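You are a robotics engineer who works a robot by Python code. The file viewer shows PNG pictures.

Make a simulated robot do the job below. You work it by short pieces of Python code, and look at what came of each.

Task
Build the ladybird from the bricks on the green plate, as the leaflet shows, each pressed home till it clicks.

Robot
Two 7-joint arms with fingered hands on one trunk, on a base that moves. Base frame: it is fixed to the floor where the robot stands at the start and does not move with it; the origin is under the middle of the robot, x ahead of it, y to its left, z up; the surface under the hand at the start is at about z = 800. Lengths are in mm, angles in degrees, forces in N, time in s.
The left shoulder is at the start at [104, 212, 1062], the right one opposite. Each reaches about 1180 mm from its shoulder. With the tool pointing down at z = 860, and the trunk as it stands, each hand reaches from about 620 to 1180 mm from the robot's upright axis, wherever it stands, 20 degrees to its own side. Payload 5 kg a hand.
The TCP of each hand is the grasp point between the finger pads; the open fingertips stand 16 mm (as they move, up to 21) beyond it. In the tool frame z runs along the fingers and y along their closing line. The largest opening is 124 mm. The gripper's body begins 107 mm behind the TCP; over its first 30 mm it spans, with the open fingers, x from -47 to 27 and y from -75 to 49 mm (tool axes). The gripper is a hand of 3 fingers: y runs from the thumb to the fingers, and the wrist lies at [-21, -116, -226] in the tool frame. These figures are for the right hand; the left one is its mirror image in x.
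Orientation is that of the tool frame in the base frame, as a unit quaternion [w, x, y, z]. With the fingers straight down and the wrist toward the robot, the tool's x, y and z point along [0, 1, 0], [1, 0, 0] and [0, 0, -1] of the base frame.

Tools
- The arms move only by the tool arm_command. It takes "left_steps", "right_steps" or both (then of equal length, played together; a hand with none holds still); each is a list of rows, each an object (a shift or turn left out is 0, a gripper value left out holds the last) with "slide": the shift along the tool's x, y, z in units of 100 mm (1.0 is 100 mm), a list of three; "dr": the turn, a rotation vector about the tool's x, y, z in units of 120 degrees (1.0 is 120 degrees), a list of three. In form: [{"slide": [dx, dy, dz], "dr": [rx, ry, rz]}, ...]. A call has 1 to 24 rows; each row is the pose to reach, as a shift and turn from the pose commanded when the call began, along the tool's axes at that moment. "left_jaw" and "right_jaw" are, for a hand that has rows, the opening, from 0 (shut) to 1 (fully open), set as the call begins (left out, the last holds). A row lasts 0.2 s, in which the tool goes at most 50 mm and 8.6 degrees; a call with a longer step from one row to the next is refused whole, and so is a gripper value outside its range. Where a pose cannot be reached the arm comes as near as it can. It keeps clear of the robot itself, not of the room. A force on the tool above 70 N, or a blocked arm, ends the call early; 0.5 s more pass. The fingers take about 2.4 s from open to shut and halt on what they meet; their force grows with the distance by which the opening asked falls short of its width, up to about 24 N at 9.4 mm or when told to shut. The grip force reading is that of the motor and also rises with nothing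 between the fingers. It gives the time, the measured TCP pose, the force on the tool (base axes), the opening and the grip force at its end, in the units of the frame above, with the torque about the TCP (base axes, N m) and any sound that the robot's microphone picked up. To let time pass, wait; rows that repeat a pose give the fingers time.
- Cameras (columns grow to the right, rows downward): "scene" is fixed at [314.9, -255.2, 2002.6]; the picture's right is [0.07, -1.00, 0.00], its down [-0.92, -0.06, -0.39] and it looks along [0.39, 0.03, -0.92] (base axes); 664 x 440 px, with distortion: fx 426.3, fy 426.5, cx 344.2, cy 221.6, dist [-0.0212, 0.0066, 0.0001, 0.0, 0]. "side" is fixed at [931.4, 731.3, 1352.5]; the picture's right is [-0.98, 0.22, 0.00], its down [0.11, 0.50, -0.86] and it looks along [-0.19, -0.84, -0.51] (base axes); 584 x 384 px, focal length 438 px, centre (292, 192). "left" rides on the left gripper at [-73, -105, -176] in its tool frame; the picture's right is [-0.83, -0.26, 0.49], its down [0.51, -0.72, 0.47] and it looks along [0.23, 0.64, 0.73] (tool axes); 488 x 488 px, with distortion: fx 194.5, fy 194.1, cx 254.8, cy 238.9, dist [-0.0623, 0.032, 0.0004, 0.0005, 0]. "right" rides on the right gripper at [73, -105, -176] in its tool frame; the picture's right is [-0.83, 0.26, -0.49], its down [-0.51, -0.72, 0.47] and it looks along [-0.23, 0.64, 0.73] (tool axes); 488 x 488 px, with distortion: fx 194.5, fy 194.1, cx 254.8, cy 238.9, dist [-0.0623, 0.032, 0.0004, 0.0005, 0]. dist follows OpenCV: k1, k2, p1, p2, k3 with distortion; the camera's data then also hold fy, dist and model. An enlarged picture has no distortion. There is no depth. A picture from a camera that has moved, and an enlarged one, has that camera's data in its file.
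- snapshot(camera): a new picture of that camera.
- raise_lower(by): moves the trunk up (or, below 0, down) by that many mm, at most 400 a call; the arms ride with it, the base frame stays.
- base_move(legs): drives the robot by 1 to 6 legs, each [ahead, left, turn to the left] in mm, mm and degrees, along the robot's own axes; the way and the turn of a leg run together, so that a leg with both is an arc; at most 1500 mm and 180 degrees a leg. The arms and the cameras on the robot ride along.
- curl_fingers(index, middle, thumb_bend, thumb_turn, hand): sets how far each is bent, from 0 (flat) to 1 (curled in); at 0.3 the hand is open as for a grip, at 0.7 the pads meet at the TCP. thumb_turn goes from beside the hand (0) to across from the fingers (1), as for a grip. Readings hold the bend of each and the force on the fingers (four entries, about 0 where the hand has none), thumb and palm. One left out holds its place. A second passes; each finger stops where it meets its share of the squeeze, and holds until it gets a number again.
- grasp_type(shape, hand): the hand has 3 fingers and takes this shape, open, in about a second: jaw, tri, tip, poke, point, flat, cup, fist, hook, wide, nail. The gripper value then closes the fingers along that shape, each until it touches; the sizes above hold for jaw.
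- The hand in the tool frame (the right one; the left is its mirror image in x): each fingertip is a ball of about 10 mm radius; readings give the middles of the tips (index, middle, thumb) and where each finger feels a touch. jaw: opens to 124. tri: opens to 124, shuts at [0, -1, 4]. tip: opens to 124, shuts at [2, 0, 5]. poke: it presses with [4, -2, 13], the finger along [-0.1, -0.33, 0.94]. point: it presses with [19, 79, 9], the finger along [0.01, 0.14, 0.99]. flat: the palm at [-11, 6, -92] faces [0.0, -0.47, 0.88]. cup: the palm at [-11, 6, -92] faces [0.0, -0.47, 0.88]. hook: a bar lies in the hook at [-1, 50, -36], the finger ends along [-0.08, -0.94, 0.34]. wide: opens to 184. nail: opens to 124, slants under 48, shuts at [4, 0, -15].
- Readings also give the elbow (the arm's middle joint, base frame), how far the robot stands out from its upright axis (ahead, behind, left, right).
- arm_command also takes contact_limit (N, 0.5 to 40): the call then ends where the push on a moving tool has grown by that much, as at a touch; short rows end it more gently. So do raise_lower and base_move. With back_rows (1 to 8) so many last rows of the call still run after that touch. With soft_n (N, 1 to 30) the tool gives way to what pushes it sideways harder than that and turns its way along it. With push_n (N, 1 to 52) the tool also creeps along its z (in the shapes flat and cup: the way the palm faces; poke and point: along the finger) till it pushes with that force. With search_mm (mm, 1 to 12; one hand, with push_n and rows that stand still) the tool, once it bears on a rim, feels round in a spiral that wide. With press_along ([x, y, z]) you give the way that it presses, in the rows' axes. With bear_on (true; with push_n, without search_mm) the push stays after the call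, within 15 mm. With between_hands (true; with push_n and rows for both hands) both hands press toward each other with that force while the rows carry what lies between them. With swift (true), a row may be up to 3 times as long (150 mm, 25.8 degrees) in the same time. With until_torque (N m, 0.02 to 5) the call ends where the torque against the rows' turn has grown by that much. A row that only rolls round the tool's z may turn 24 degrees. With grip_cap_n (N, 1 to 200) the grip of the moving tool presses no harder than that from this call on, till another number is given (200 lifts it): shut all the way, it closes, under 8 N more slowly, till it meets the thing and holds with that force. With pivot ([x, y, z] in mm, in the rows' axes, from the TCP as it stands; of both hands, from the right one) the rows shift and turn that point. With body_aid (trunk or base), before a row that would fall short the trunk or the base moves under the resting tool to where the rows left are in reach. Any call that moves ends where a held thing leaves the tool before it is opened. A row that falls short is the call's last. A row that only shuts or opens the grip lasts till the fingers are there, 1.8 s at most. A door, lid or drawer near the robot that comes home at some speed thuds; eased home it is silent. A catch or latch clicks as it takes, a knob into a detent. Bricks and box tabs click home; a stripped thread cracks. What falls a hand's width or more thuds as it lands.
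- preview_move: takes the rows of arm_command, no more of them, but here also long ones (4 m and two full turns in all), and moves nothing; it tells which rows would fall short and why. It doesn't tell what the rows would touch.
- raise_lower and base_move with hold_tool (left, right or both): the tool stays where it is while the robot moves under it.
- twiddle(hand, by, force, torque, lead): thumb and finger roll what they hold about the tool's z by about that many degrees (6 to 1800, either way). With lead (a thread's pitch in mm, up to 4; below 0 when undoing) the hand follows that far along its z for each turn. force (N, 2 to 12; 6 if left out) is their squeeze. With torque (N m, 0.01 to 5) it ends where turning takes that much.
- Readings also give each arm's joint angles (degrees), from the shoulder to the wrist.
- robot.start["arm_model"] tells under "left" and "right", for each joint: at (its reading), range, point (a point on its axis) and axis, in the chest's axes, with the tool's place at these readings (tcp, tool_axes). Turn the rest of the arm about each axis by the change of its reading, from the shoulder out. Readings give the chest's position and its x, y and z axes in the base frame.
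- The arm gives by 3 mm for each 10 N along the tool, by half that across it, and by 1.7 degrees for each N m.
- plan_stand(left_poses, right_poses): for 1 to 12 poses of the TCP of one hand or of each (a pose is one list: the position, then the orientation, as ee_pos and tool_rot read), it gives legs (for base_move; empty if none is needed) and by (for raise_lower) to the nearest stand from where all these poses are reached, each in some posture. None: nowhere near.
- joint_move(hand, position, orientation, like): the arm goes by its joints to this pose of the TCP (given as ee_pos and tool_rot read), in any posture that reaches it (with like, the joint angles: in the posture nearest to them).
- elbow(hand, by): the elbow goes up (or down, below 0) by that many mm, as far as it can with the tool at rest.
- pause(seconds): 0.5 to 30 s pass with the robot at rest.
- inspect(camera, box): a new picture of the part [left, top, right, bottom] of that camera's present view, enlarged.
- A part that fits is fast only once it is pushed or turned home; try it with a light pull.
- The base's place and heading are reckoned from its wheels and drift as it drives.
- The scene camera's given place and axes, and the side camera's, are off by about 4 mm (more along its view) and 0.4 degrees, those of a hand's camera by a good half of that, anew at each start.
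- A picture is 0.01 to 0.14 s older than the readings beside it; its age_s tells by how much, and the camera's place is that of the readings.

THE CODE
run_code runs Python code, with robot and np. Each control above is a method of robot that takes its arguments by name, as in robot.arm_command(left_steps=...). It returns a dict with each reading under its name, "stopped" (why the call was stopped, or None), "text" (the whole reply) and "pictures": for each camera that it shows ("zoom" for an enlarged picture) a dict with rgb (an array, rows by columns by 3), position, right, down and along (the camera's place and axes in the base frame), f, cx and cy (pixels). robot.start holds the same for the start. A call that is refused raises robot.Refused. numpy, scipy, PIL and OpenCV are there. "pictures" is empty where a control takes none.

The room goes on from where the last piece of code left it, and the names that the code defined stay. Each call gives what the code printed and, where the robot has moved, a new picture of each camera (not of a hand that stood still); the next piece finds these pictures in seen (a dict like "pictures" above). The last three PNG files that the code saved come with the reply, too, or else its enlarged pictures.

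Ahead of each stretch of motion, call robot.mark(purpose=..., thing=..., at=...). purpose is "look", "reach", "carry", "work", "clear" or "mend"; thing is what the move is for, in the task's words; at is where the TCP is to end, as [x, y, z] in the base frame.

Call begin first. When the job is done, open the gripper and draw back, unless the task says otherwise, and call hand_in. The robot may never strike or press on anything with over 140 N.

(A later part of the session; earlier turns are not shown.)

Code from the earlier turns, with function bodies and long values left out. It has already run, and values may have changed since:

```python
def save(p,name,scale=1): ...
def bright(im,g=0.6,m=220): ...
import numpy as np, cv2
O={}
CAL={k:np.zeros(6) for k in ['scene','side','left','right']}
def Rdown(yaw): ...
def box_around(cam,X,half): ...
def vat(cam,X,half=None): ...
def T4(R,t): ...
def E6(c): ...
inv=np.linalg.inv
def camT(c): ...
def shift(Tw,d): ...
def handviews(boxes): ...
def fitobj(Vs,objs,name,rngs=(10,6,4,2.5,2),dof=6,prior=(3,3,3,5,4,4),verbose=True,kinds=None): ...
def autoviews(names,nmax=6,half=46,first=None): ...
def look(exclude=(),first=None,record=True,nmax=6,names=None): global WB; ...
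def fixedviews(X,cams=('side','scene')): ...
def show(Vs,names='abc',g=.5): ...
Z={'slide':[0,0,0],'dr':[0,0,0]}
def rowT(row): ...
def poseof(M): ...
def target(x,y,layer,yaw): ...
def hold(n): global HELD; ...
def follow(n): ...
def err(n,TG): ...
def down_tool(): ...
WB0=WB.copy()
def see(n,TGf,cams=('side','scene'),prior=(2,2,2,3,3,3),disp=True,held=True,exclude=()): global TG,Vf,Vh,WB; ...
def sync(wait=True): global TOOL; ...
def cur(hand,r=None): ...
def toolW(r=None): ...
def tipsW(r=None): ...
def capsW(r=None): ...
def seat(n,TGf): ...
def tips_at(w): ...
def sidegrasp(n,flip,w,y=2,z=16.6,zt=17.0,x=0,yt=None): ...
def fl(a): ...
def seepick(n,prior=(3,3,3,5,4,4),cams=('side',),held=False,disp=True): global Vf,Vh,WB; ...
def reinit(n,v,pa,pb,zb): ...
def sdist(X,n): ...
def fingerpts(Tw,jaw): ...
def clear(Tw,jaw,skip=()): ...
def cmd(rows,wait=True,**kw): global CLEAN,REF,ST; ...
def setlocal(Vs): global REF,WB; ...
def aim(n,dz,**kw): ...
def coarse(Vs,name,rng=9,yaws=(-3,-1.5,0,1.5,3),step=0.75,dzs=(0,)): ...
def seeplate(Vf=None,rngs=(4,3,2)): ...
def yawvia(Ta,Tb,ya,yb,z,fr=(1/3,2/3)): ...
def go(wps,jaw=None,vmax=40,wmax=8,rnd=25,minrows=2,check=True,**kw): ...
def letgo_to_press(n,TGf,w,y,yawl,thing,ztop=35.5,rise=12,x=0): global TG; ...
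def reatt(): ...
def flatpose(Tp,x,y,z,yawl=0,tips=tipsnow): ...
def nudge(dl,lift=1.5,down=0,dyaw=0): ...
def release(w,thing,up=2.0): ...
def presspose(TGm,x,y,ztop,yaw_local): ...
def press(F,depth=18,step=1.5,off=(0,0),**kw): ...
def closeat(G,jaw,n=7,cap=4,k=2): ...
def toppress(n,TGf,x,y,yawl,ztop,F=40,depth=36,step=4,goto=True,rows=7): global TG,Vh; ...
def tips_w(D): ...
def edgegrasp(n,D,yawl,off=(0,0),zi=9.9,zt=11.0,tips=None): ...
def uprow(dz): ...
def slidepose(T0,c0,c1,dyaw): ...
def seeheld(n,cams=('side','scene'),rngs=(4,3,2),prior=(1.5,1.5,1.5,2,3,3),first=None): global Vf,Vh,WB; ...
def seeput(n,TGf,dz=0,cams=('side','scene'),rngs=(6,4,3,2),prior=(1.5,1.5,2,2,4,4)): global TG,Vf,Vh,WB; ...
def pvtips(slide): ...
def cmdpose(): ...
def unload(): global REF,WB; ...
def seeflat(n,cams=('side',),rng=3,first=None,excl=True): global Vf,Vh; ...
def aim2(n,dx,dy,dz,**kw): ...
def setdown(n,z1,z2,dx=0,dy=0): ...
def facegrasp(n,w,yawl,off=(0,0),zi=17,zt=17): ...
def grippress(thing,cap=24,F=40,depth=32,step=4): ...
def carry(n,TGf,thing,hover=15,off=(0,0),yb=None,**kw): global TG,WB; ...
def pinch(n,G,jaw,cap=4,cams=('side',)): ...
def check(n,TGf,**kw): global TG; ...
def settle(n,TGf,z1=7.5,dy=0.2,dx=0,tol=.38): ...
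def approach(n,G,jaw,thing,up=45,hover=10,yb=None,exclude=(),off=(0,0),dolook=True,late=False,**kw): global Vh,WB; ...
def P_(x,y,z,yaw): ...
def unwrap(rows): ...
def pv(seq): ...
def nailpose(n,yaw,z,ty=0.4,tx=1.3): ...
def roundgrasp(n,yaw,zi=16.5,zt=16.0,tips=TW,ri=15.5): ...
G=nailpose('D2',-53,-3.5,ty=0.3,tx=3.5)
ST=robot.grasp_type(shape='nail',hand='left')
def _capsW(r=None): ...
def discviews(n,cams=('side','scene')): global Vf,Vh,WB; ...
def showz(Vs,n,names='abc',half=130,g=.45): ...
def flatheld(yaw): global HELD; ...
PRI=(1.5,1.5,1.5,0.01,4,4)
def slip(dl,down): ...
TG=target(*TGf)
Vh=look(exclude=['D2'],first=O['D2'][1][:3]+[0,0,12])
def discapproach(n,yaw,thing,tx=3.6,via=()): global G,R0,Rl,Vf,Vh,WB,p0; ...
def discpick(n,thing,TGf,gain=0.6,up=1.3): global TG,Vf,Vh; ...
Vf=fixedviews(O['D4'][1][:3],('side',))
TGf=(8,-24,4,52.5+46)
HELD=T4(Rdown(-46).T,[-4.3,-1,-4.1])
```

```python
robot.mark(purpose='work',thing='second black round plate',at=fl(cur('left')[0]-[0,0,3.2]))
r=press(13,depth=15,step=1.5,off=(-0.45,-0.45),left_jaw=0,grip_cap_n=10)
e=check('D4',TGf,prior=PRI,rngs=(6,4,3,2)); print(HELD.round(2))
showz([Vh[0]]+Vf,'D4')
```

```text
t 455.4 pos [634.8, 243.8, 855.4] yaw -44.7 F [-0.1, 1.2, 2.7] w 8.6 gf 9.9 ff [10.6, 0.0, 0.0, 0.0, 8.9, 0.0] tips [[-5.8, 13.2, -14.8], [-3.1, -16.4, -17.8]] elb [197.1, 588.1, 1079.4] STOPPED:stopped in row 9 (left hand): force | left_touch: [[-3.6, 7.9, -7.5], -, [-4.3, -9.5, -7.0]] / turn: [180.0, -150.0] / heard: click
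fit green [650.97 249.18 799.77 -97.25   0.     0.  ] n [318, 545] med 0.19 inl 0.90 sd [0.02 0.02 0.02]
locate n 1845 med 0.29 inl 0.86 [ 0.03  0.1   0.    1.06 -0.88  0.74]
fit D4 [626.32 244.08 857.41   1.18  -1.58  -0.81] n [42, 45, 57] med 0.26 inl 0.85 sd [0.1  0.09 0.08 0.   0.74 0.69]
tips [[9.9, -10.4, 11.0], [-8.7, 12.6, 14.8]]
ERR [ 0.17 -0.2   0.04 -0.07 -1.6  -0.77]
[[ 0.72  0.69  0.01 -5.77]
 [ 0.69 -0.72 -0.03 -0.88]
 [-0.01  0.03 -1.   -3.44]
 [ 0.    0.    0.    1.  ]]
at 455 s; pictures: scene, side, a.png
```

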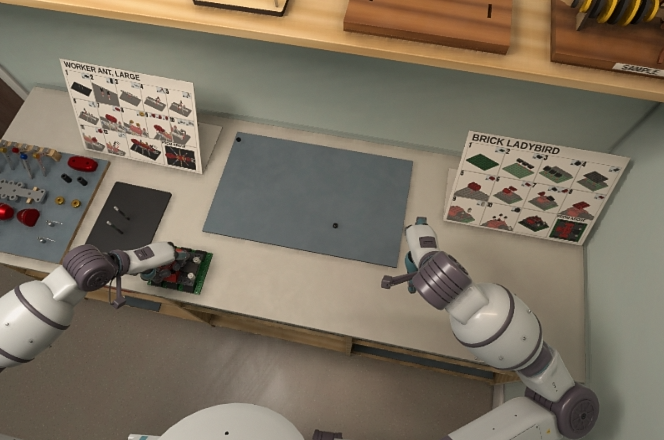

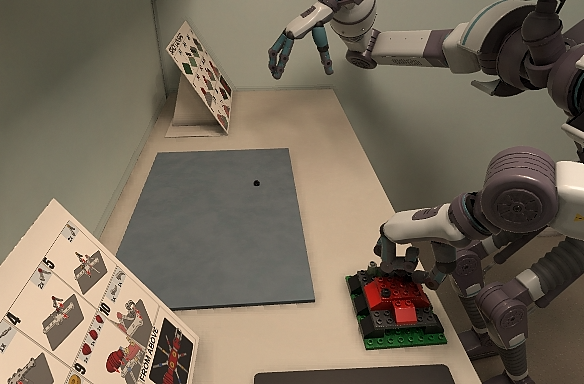

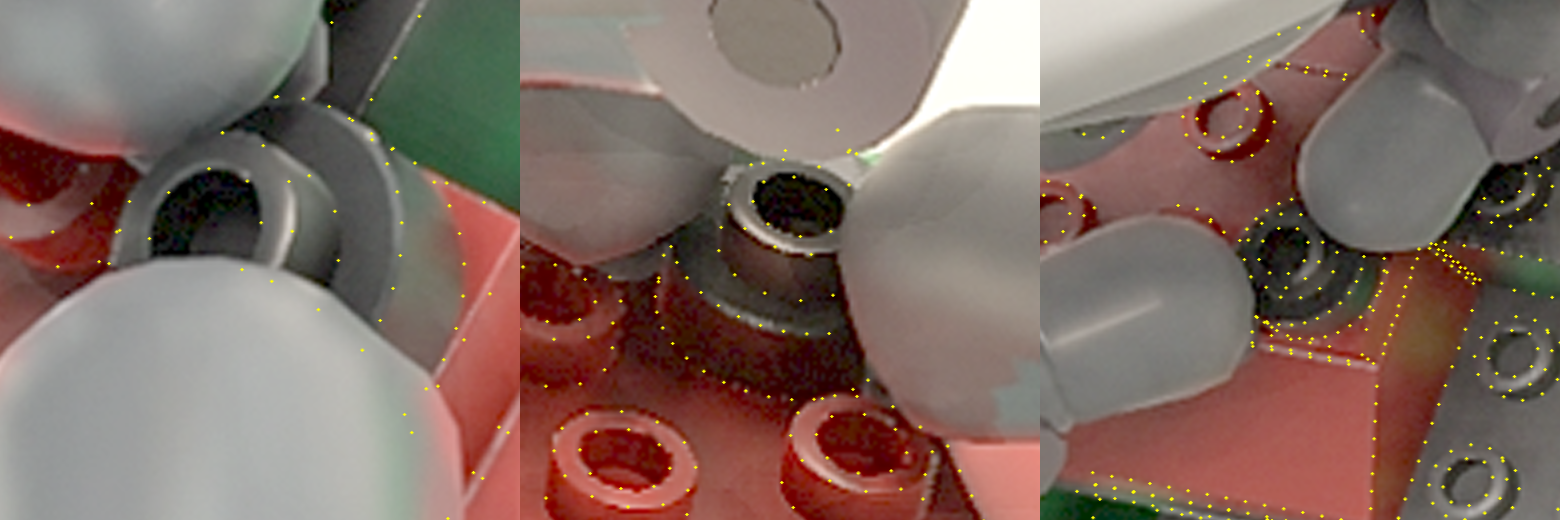

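```python
seat('D4',TGf)
def discrelease(thing):
    unload()
    robot.mark(purpose='clear',thing=thing,at=fl(cur('left')[0]+[0,0,30]))
    cmd([uprow(0.7),uprow(1.5)],left_jaw=18/124,wait=False)
    if max(ST['left_finger forces'][0],ST['left_finger forces'][4])>2.5: cmd([Z])
    assert ST['left_grip_width']>14
discrelease('second black round plate')
discapproach('D3',0,'third black round plate',tx=4.4)
show([Vh[0]]+Vf[:1])
```

```text
cmdpose res 0.2 vs reading [-0.8 -0.3 -1.1] [0.09 0.36 0.01]
t 457.0 pos [632.0, 243.7, 856.0] yaw -44.7 F [0.1, 0.4, 1.8] w 18.0 gf 0.1 ff [1.5, 0.1, 0.0, 0.0, 0.1, 0.1] tips [[-6.0, 18.8, -14.5], [-3.0, -20.4, -16.8]] elb [195.5, 589.7, 1079.5] | left_touch: [[0.7, 11.4, -7.8], -, -] / turn: [180.0, -150.0]
cmdpose res 0.3 vs reading [-0.   2.3  1.1] [0.12 0.14 0.07]
t 460.5 pos [816.3, -200.0, 821.3] yaw 0.0 F [0.7, 0.1, 0.7] w 24.7 gf 0.1 ff [0.0, 0.0, 0.0, 0.0, 0.0, 0.1] tips [[-5.1, 22.2, -15.1], [-2.5, -23.1, -16.6]] elb [592.5, 249.6, 1037.3] | turn: [230.0, -110.0]
fit green [650.56 249.48 799.77 -97.29   0.     0.  ] n [303, 457] med 0.20 inl 0.88 sd [0.02 0.03 0.02]
locate n 58 med 0.21 inl 0.88 [ 0.05  0.03 -0.02 -0.02 -0.66 -0.73]
[[ 23.5  -2.2  28. ]
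 [ -3.1  16.3  69.8]
 [-21.8   0.4  29.5]] to go [ -1.     1.52 -17.51] dz -0.7654712502525172
at 460 s; pictures: scene, left, side, a.png, b.png
```

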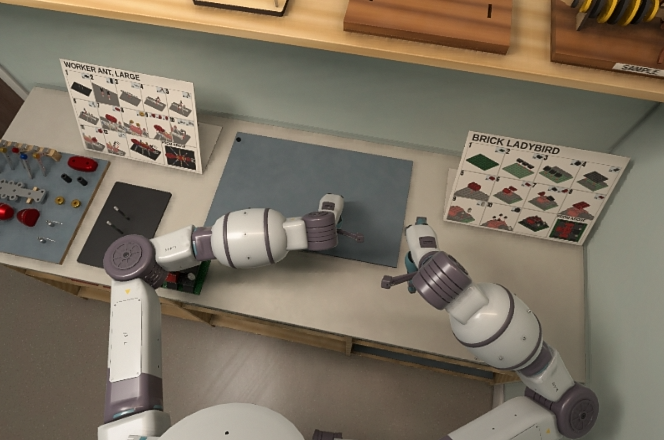

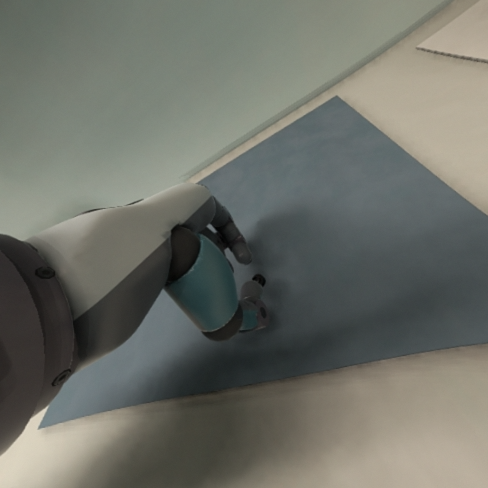

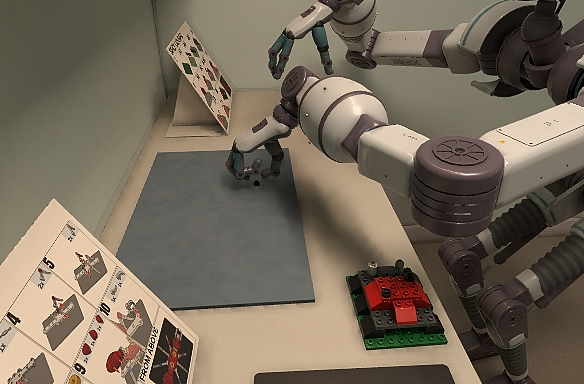

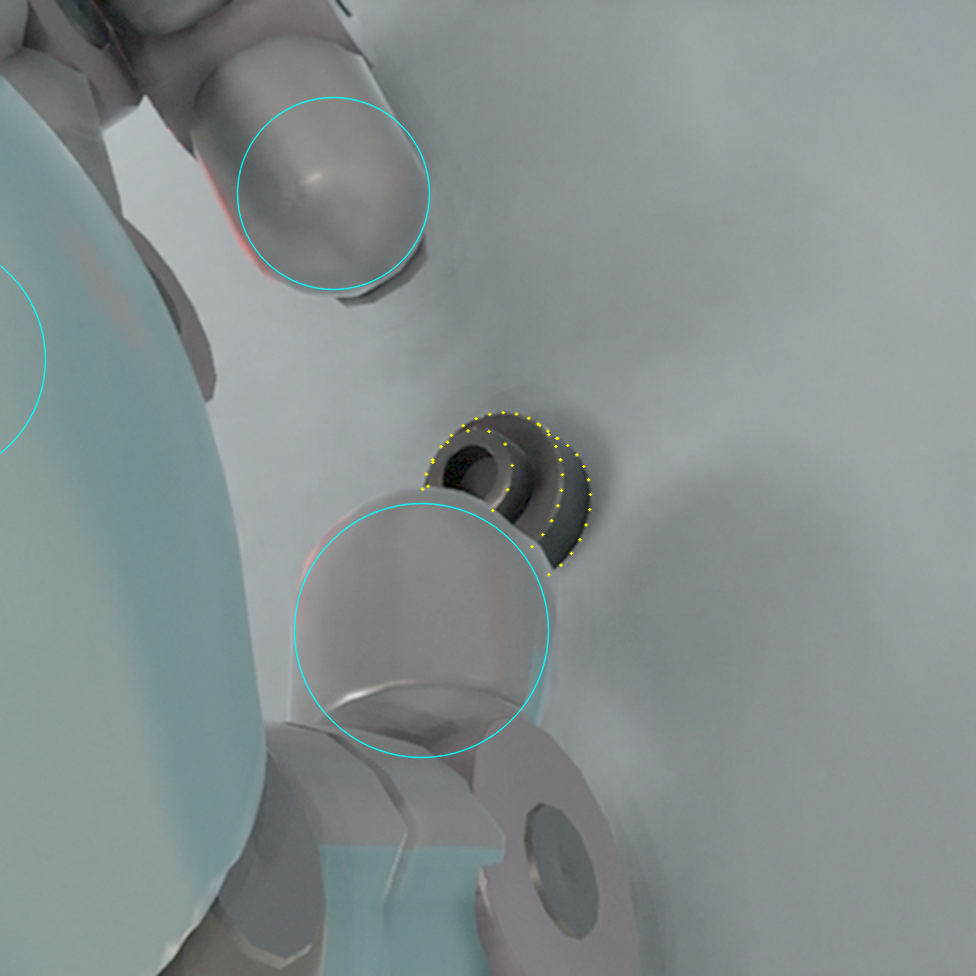

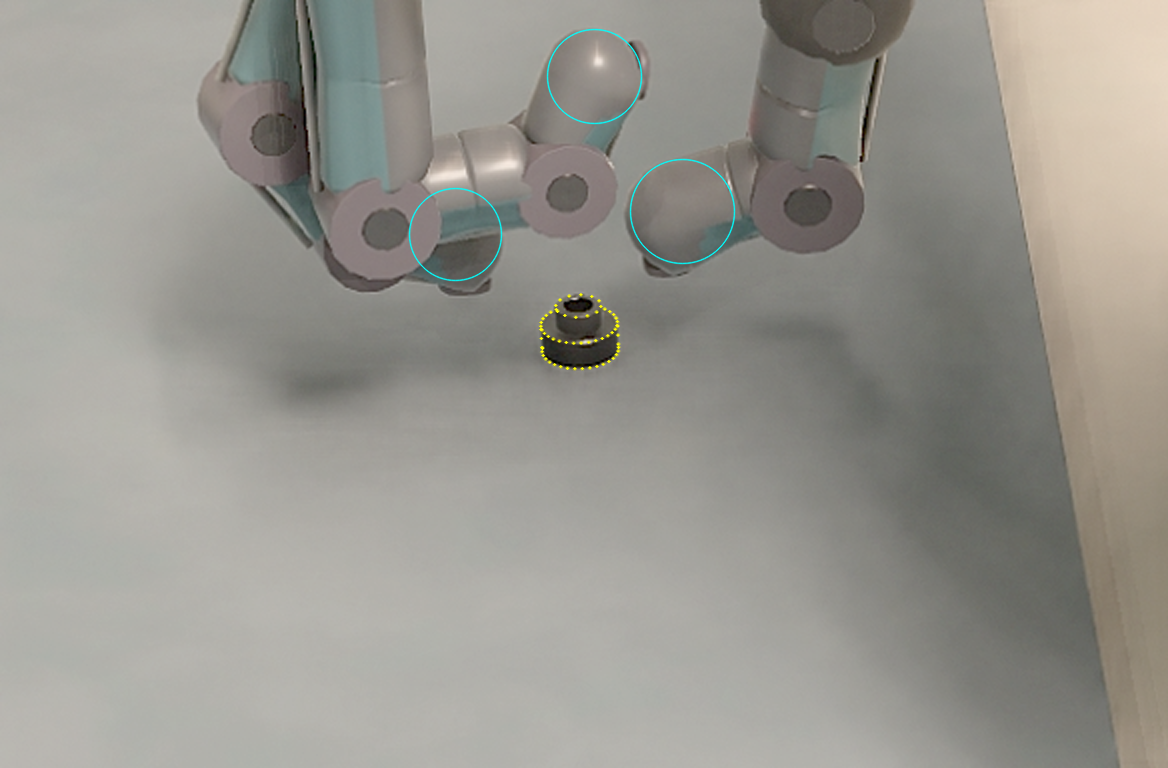

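```python
G=shift(G,(0.3,0.5,0))
TGf=(-24,-24,4,139)
discpick('D3','third black round plate',TGf,gain=0.9,up=0.8)
HELD=T4(Rdown(0).T,[-5,-1,-4.1]); WB=WB0.copy(); follow('D3')
v=vat('left',O['D3'][1][:3]+[0,0,6]); Vf=fixedviews(O['D3'][1][:3],('side',))
save(bright(v['rgb']) if False else v['rgb'],'a.png',2); save(Vf[0]['rgb'],'b.png',2)
```

```text
t 461.7 pos [813.5, -197.4, 804.2] yaw 0.0 F [-0.2, -0.2, 0.3] w 25.0 gf 0.1 ff [0.7, 0.1, 0.0, 0.0, 0.0, 0.1] tips [[-5.1, 22.2, -15.1], [-2.5, -23.1, -16.6]] elb [591.2, 252.8, 1029.0] | left_touch: [[-9.7, 15.8, -5.1], -, -] / turn: [230.0, -110.0]
t 462.6 pos [813.7, -197.4, 804.3] yaw 0.0 F [-0.1, 1.5, 4.3] w 24.3 gf 0.0 ff [3.6, 0.1, 0.0, 0.1, 0.0, 0.0] tips [[-5.1, 22.2, -15.1], [-2.5, -23.1, -16.6]] elb [591.2, 252.8, 1029.0] | left_mean force: [-0.27, 0.44, 2.44] / left_touch: [[-10.2, 15.6, -5.1], -, -] / turn: [230.0, -110.0]
locate n 81 med 0.28 inl 0.79 [-0.05  0.06  0.08  0.83 -1.58  0.53]
[[ 22.1   0.9  10.7]
 [-23.2   3.6  12.1]]
t 464.3 pos [813.5, -197.4, 803.7] yaw 0.0 F [0.5, -0.6, 3.0] w 9.8 gf 4.3 ff [3.3, 0.0, 0.0, 0.0, 2.9, 0.1] tips [[-6.1, 13.3, -16.0], [-3.5, -16.9, -16.9]] elb [590.6, 253.6, 1028.3] | left_mean force: [0.09, 0.04, 1.88] / left_touch: [[-6.5, 6.2, -10.7], -, [-4.9, -9.5, -11.9]] / turn: [230.0, -110.0]
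t 466.0 pos [814.1, -195.7, 819.4] yaw 0.0 F [0.5, 0.8, 0.8] w 5.8 gf 3.5 ff [3.2, 0.0, 0.0, 0.1, 3.0, 0.0] tips [[-5.8, 12.1, -14.8], [-2.6, -16.0, -15.6]] elb [591.8, 254.9, 1033.7] | left_touch: [[-6.3, 6.1, -6.0], -, [-6.9, -8.4, -6.1]] / turn: [230.0, -110.0]
at 466 s; pictures: scene, left, side, a.png, b.png
```

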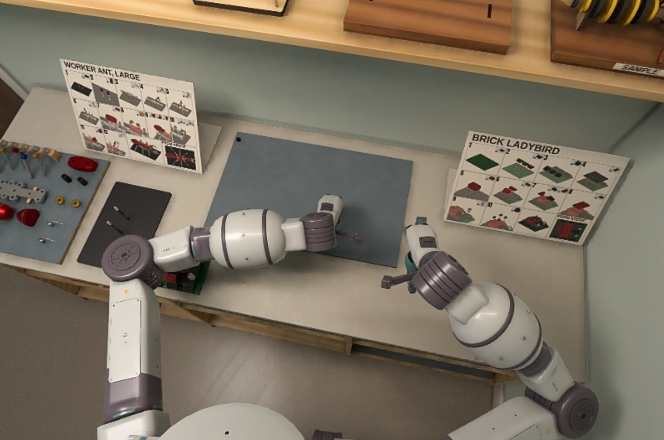

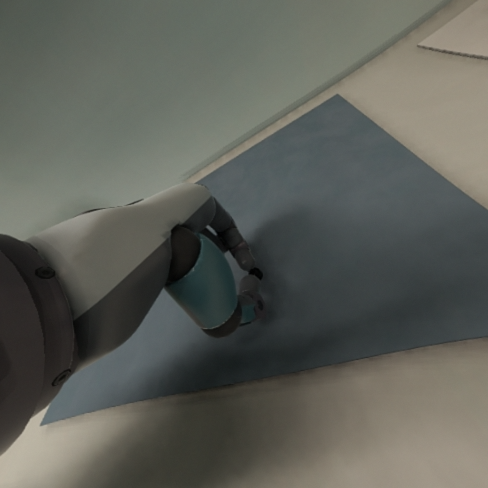

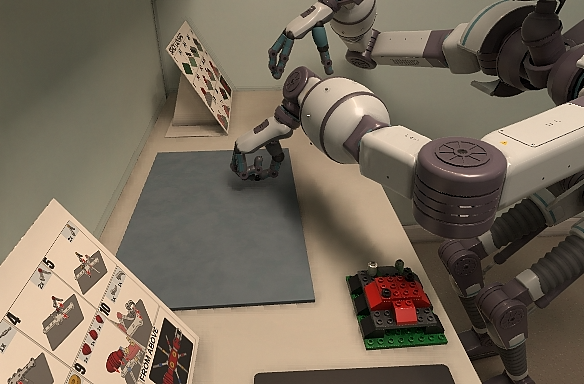

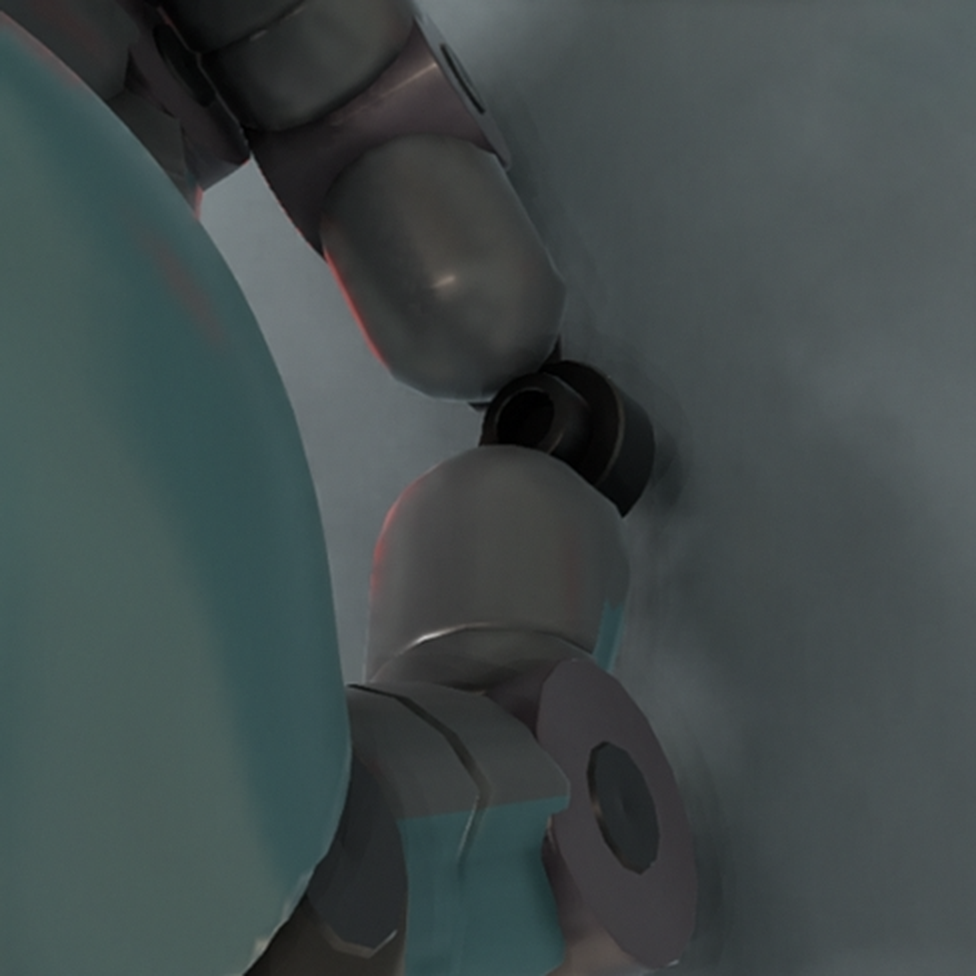

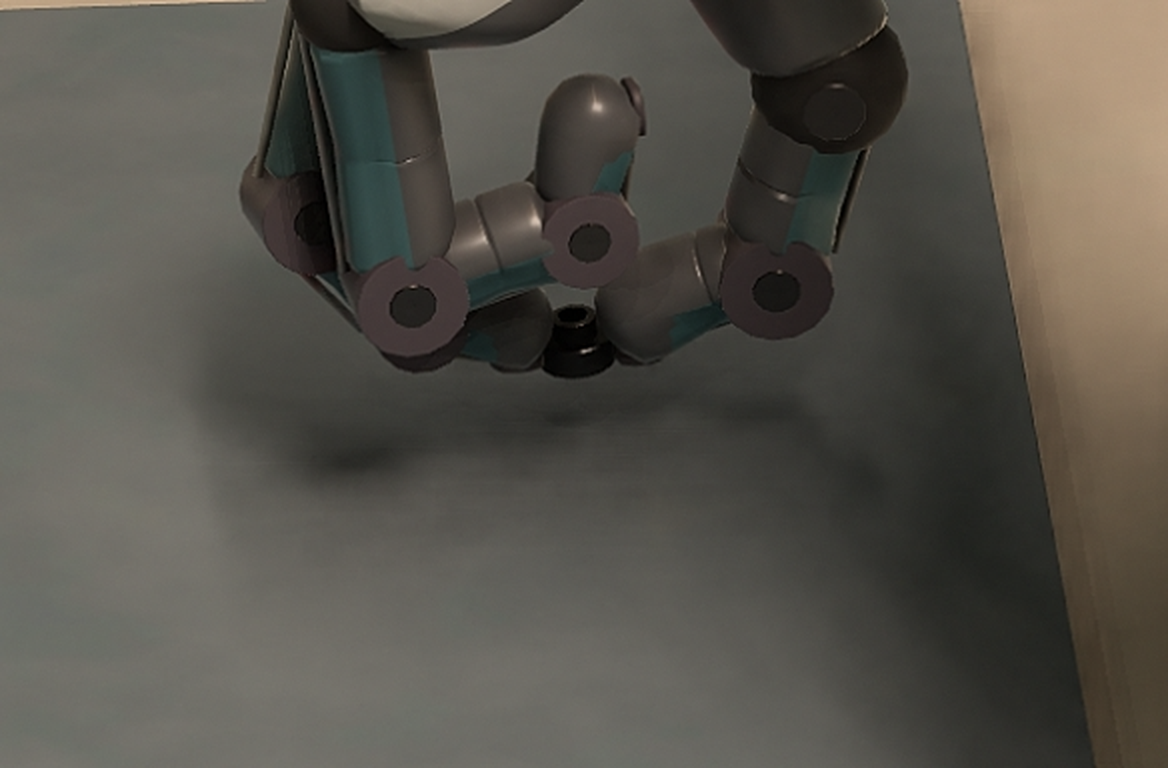

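```python
WB=WB0.copy(); WB[2,3]-=0.9
HELD=T4(Rdown(0).T,[-8,-1,-3.5]); follow('D3')
Vh=handviews([box_around('left',O['D3'][1][:3]+[0,0,6],41)])
Vh[0]['T']=WB@camT(Vh[0]['raw'])@E6(CAL['left'])
Vf=fixedviews(O['D3'][1][:3],('side',))
fitobj([Vh[0]],O,'D3',rngs=(10,8,6,4,3,2),prior=(3,1,1,.01,10,10)); hold('D3'); print(HELD.round(2))
showz([Vh[0]]+Vf,'D3')
```

```text
fit D3 [ 808.37 -199.64  821.73   -0.18   -3.28    4.95] n [37] med 0.23 inl 0.86 sd [0.55 0.31 0.82 0.   0.96 1.42]
[[-0.    1.    0.05 -7.88]
 [ 1.   -0.    0.09 -2.44]
 [ 0.09  0.05 -0.99 -3.06]
 [ 0.    0.    0.    1.  ]]
at 466 s; pictures: a.png
```

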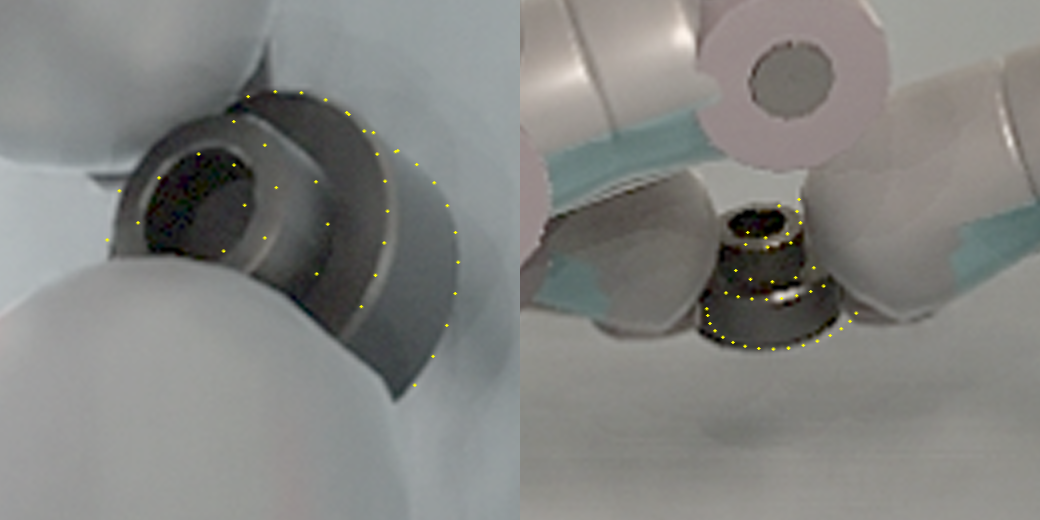

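```python
HELD[:3,3]=[-7.5,-1.8,-2.6]
TGf=(-24,-24,4,136)
seeplate()
carry('D3',TGf,'third black round plate',hover=13,vmax=32)
PRI2=(1,1,.6,0.01,3,3)
e=check('D3',TGf,prior=PRI2,rngs=(8,6,4,3,2),cams=('side',)); print(HELD.round(2))
showz([Vh[0]]+Vf,'D3'); show([Vh[0]]+Vf,'bc')
```

```text
fit green [650.56 249.48 799.77 -97.29   0.     0.  ] n [309, 476] med 0.21 inl 0.88 sd [0.02 0.03 0.02]
cmdpose res 0.5 vs reading [ 1.   0.6 -0.7] [0.35 0.08 0.27]
t 470.4 pos [628.7, 279.7, 867.7] yaw 38.5 F [0.6, 0.6, -0.2] w 5.5 gf 2.9 ff [3.2, 0.1, 0.1, 0.0, 3.2, 0.0] tips [[-5.8, 12.1, -14.8], [-2.6, -16.0, -15.6]] elb [272.3, 570.8, 1075.6] | left_touch: [[-6.5, 6.3, -5.7], -, [-6.7, -9.0, -5.5]] / turn: [260.0, -70.0]
fit green [650.57 249.49 799.77 -97.29   0.     0.  ] n [317, 541] med 0.19 inl 0.90 sd [0.02 0.02 0.02]
locate n 3257 med 0.32 inl 0.78 [-0.06  0.01 -0.02  0.21 -0.16 -0.39]
fit D3 [629.14 275.69 868.76  38.61   0.18  -1.1 ] n [38] med 0.42 inl 0.66 sd [0.21 0.45 0.51 0.   1.17 1.26]
tips [[13.3, 1.3, 13.5], [-14.8, 4.5, 12.5]]
ERR [-0.93 -0.1  11.39 -0.09 -0.55 -0.97]
[[-0.    1.    0.07 -7.96]
 [ 1.   -0.    0.07 -2.11]
 [ 0.07  0.07 -1.   -2.4 ]
 [ 0.    0.    0.    1.  ]]
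at 470 s; pictures: scene, left, side, a.png, b.png, c.png
```

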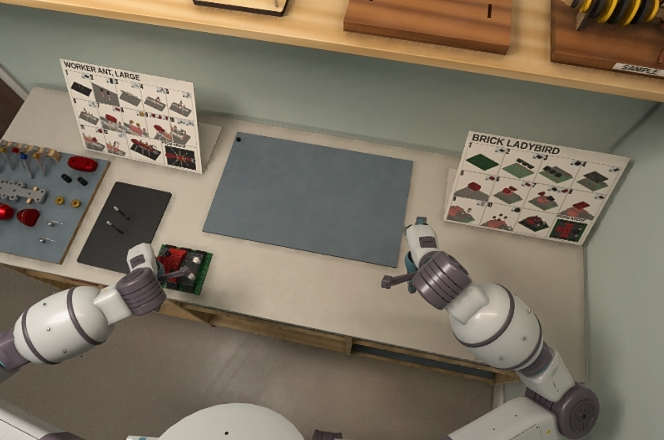

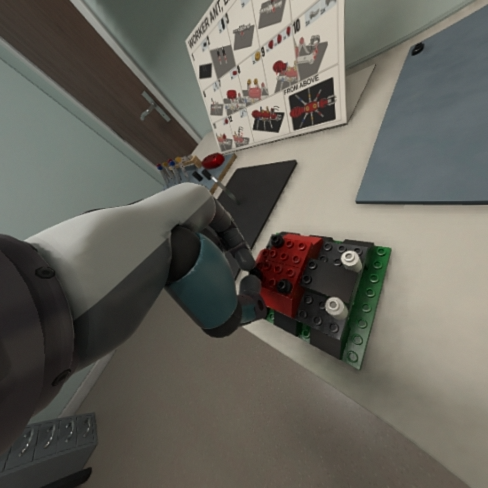

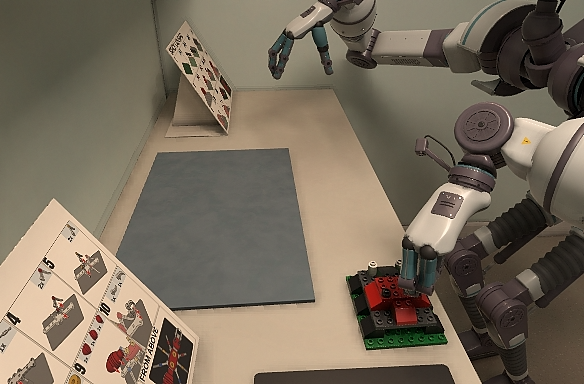

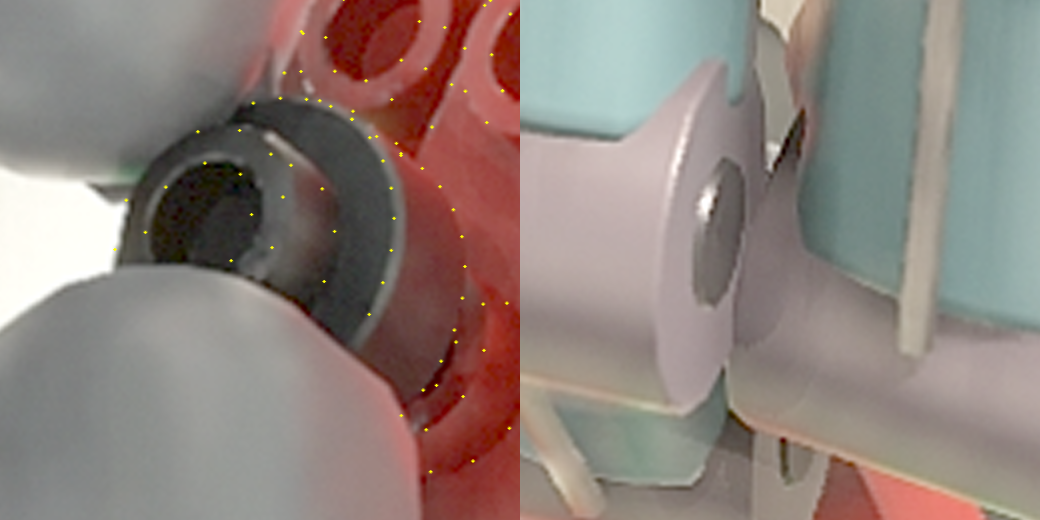

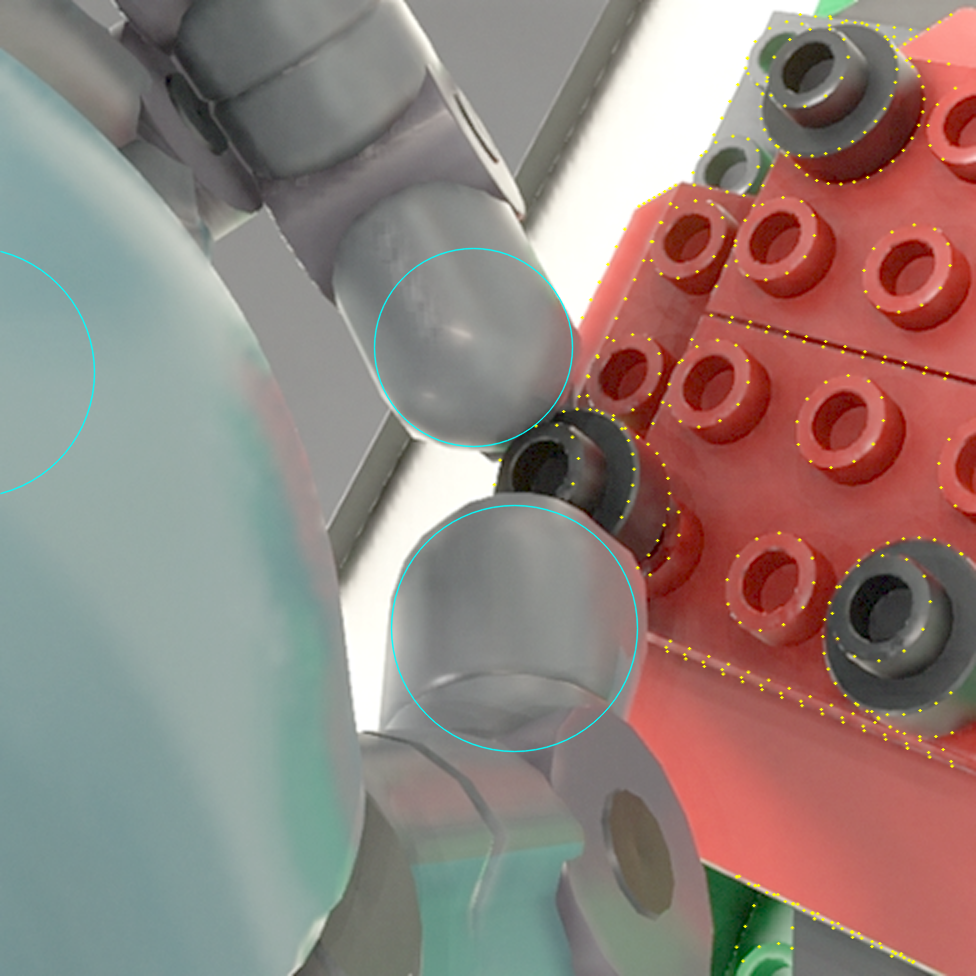

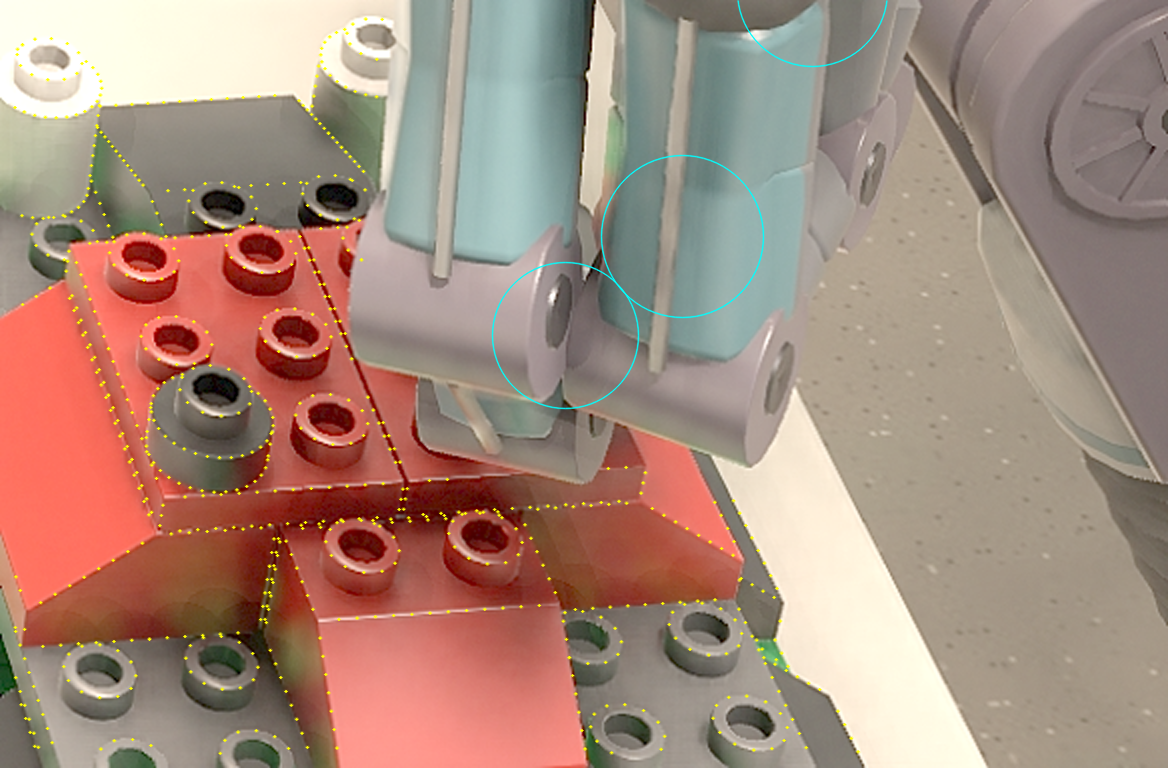

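```python
Vs_=fixedviews(O['D3'][1][:3],('scene',))
showz([Vh[0]]+Vs_,'D3')
for i in range(3):
    r_=robot.snapshot(camera='left'); print([l for l in r_['text'].split('\n') if 'touch' in l])
```

```text
[]
[]
[]
at 470 s; pictures: a.png
```

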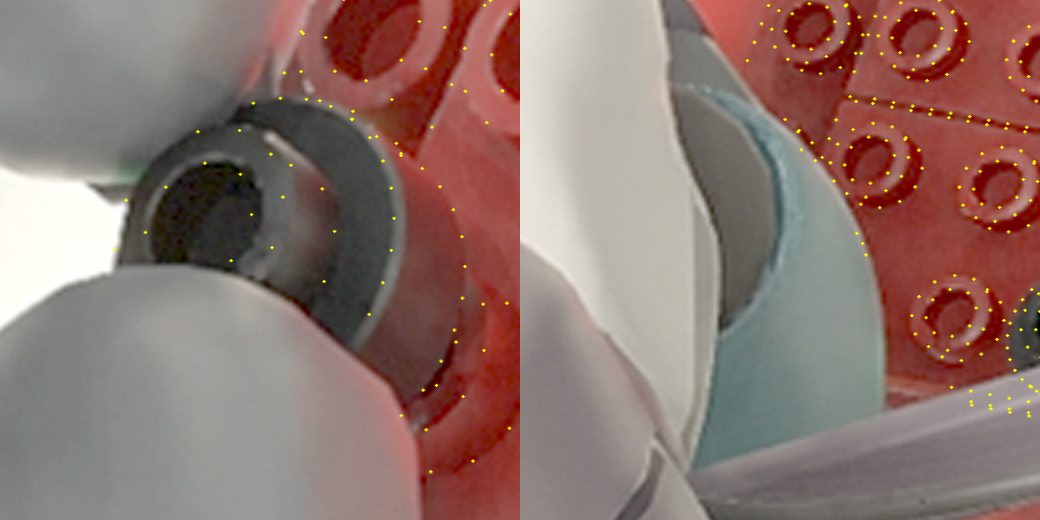

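```python
HELD[:3,3]=[-7.47,-1.34,-1.1]; follow('D3')
PRI2=(1,1,.15,0.01,3,3)
fitobj([Vh[0]],O,'D3',rngs=(3,2),prior=PRI2); hold('D3'); print(err('D3',TG),HELD.round(2))
HELD=T4(inv(toolW())[:3,:3]@TG[:3,:3],HELD[:3,3])
b=TG[:3,:3].T@np.array([0,-0.3,0])
setdown('D3',7.5,2.7,dx=b[0],dy=b[1])
e=check('D3',TGf,prior=PRI2,rngs=(6,4,3,2),cams=('side',)); print(HELD.round(2))
showz([Vh[0]],'D3'); show([Vh[0]],'b')
```

```text
fit D3 [629.6  276.64 867.56  38.61   0.11  -1.88] n [39] med 0.26 inl 0.76 sd [0.13 0.22 0.15 0.   1.15 1.21]
[ 0.02  0.36 10.19 -0.09 -1.1  -1.54] [[-0.    1.    0.07 -7.57]
 [ 1.   -0.    0.06 -1.26]
 [ 0.06  0.07 -1.   -1.09]
 [ 0.    0.    0.    1.  ]]
t 471.4 pos [629.4, 278.9, 860.2] yaw 38.5 F [-0.7, -1.3, 0.1] w 5.5 gf 2.7 ff [3.3, 0.1, 0.0, 0.0, 3.4, 0.1] tips [[-5.8, 12.1, -14.8], [-2.6, -16.0, -15.6]] elb [271.5, 570.6, 1072.4] | left_touch: [[-5.3, 6.5, -5.4], -, [-6.9, -9.3, -5.9]] / turn: [260.0, -70.0]
fit green [650.57 249.5  799.77 -97.29   0.     0.  ] n [313, 525] med 0.19 inl 0.90 sd [0.02 0.03 0.02]
locate n 3902 med 0.31 inl 0.79 [ 0.01 -0.08  0.01  0.47  1.71 -1.8 ]
fit D3 [630.33 275.98 860.21  38.71   2.38   0.57] n [36] med 0.18 inl 0.83 sd [0.14 0.24 0.15 0.   1.19 1.17]
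tips [[12.4, 1.5, 14.6], [-15.7, 4.7, 13.6]]
ERR [ 0.18 -0.61  2.84  0.    2.22 -1.05]
[[ 0.    1.    0.02 -7.54]
 [ 1.   -0.    0.07 -1.28]
 [ 0.07  0.02 -1.   -1.1 ]
 [ 0.    0.    0.    1.  ]]
at 471 s; pictures: scene, left, side, a.png, b.png
```

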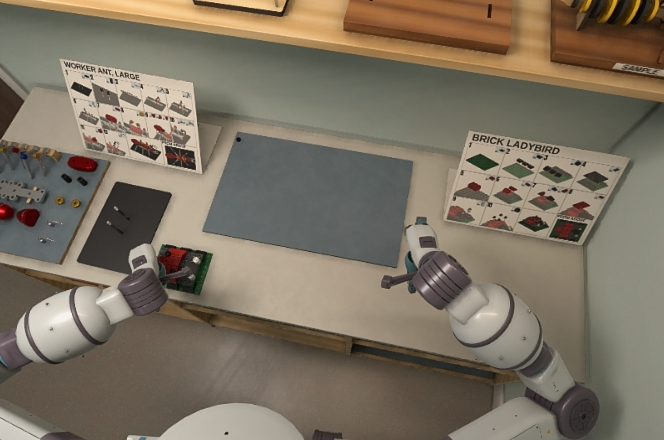

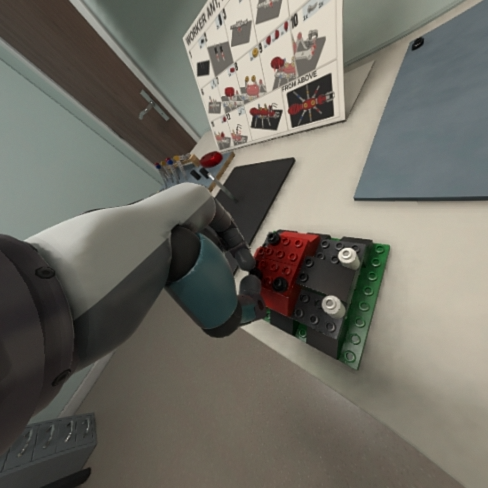

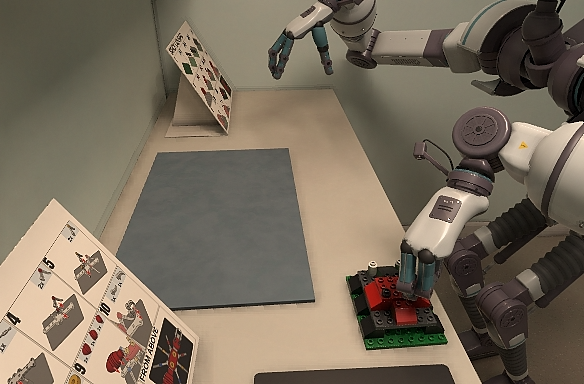

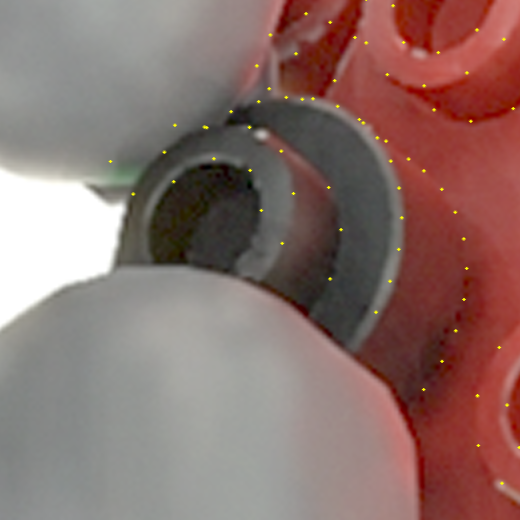

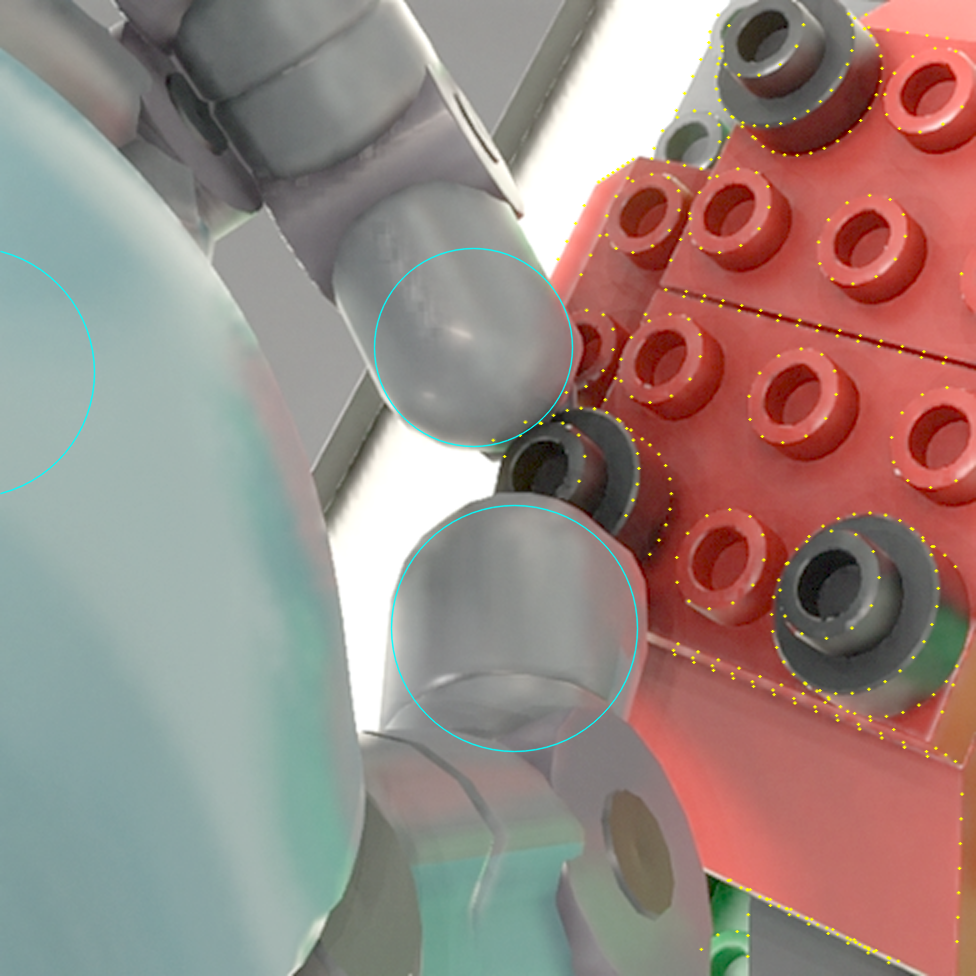

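```python
Tb=toolW().copy()
slip([0.5,0.95],1.9)
e=check('D3',TGf,prior=PRI2,rngs=(4,3,2),cams=('side',)); print(HELD.round(2)); print('tool moved',(toolW()[:3,3]-Tb[:3,3])@TG[:3,:3])
C=(Vh[0]['T'][:3,3]-TG[:3,3])@TG[:3,:3]; ray_=(C-e[:3])/(C-e[:3])[2]
for z_ in (3.2,4.05): print(z_,(e[:3]+ray_*(z_-e[2])).round(2))
showz([Vh[0]],'D3')
```

```text
t 472.0 pos [628.8, 279.6, 859.2] yaw 38.5 F [-0.3, 1.3, 3.0] w 5.6 gf 3.3 ff [4.7, 0.1, 0.0, 0.0, 3.5, 0.0] tips [[-5.8, 12.1, -14.8], [-2.6, -16.0, -15.6]] elb [272.0, 569.2, 1072.6] | left_touch: [[-5.7, 6.3, -5.6], -, [-5.4, -9.2, -6.2]] / turn: [260.0, -70.0]
fit green [650.59 249.53 799.77 -97.31   0.     0.  ] n [311, 528] med 0.20 inl 0.90 sd [0.02 0.03 0.02]
locate n 3847 med 0.31 inl 0.80 [-0.05 -0.03  0.02  1.67  1.18 -0.22]
fit D3 [630.26 277.21 859.23  38.73   4.18   0.34] n [46] med 0.26 inl 0.81 sd [0.16 0.21 0.15 0.   1.   1.24]
tips [[12.5, 1.6, 14.3], [-15.6, 4.8, 13.8]]
ERR [ 0.84  0.38  1.86  0.04  3.47 -2.35]
[[ 0.    1.   -0.   -7.32]
 [ 1.   -0.    0.05 -1.03]
 [ 0.05 -0.   -1.   -1.08]
 [ 0.    0.    0.    1.  ]]
tool moved [ 0.46  0.78 -1.01]
3.2 [-0.14 -0.25  3.2 ]
4.05 [-0.76 -0.65  4.05]
at 472 s; pictures: scene, side, a.png
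```

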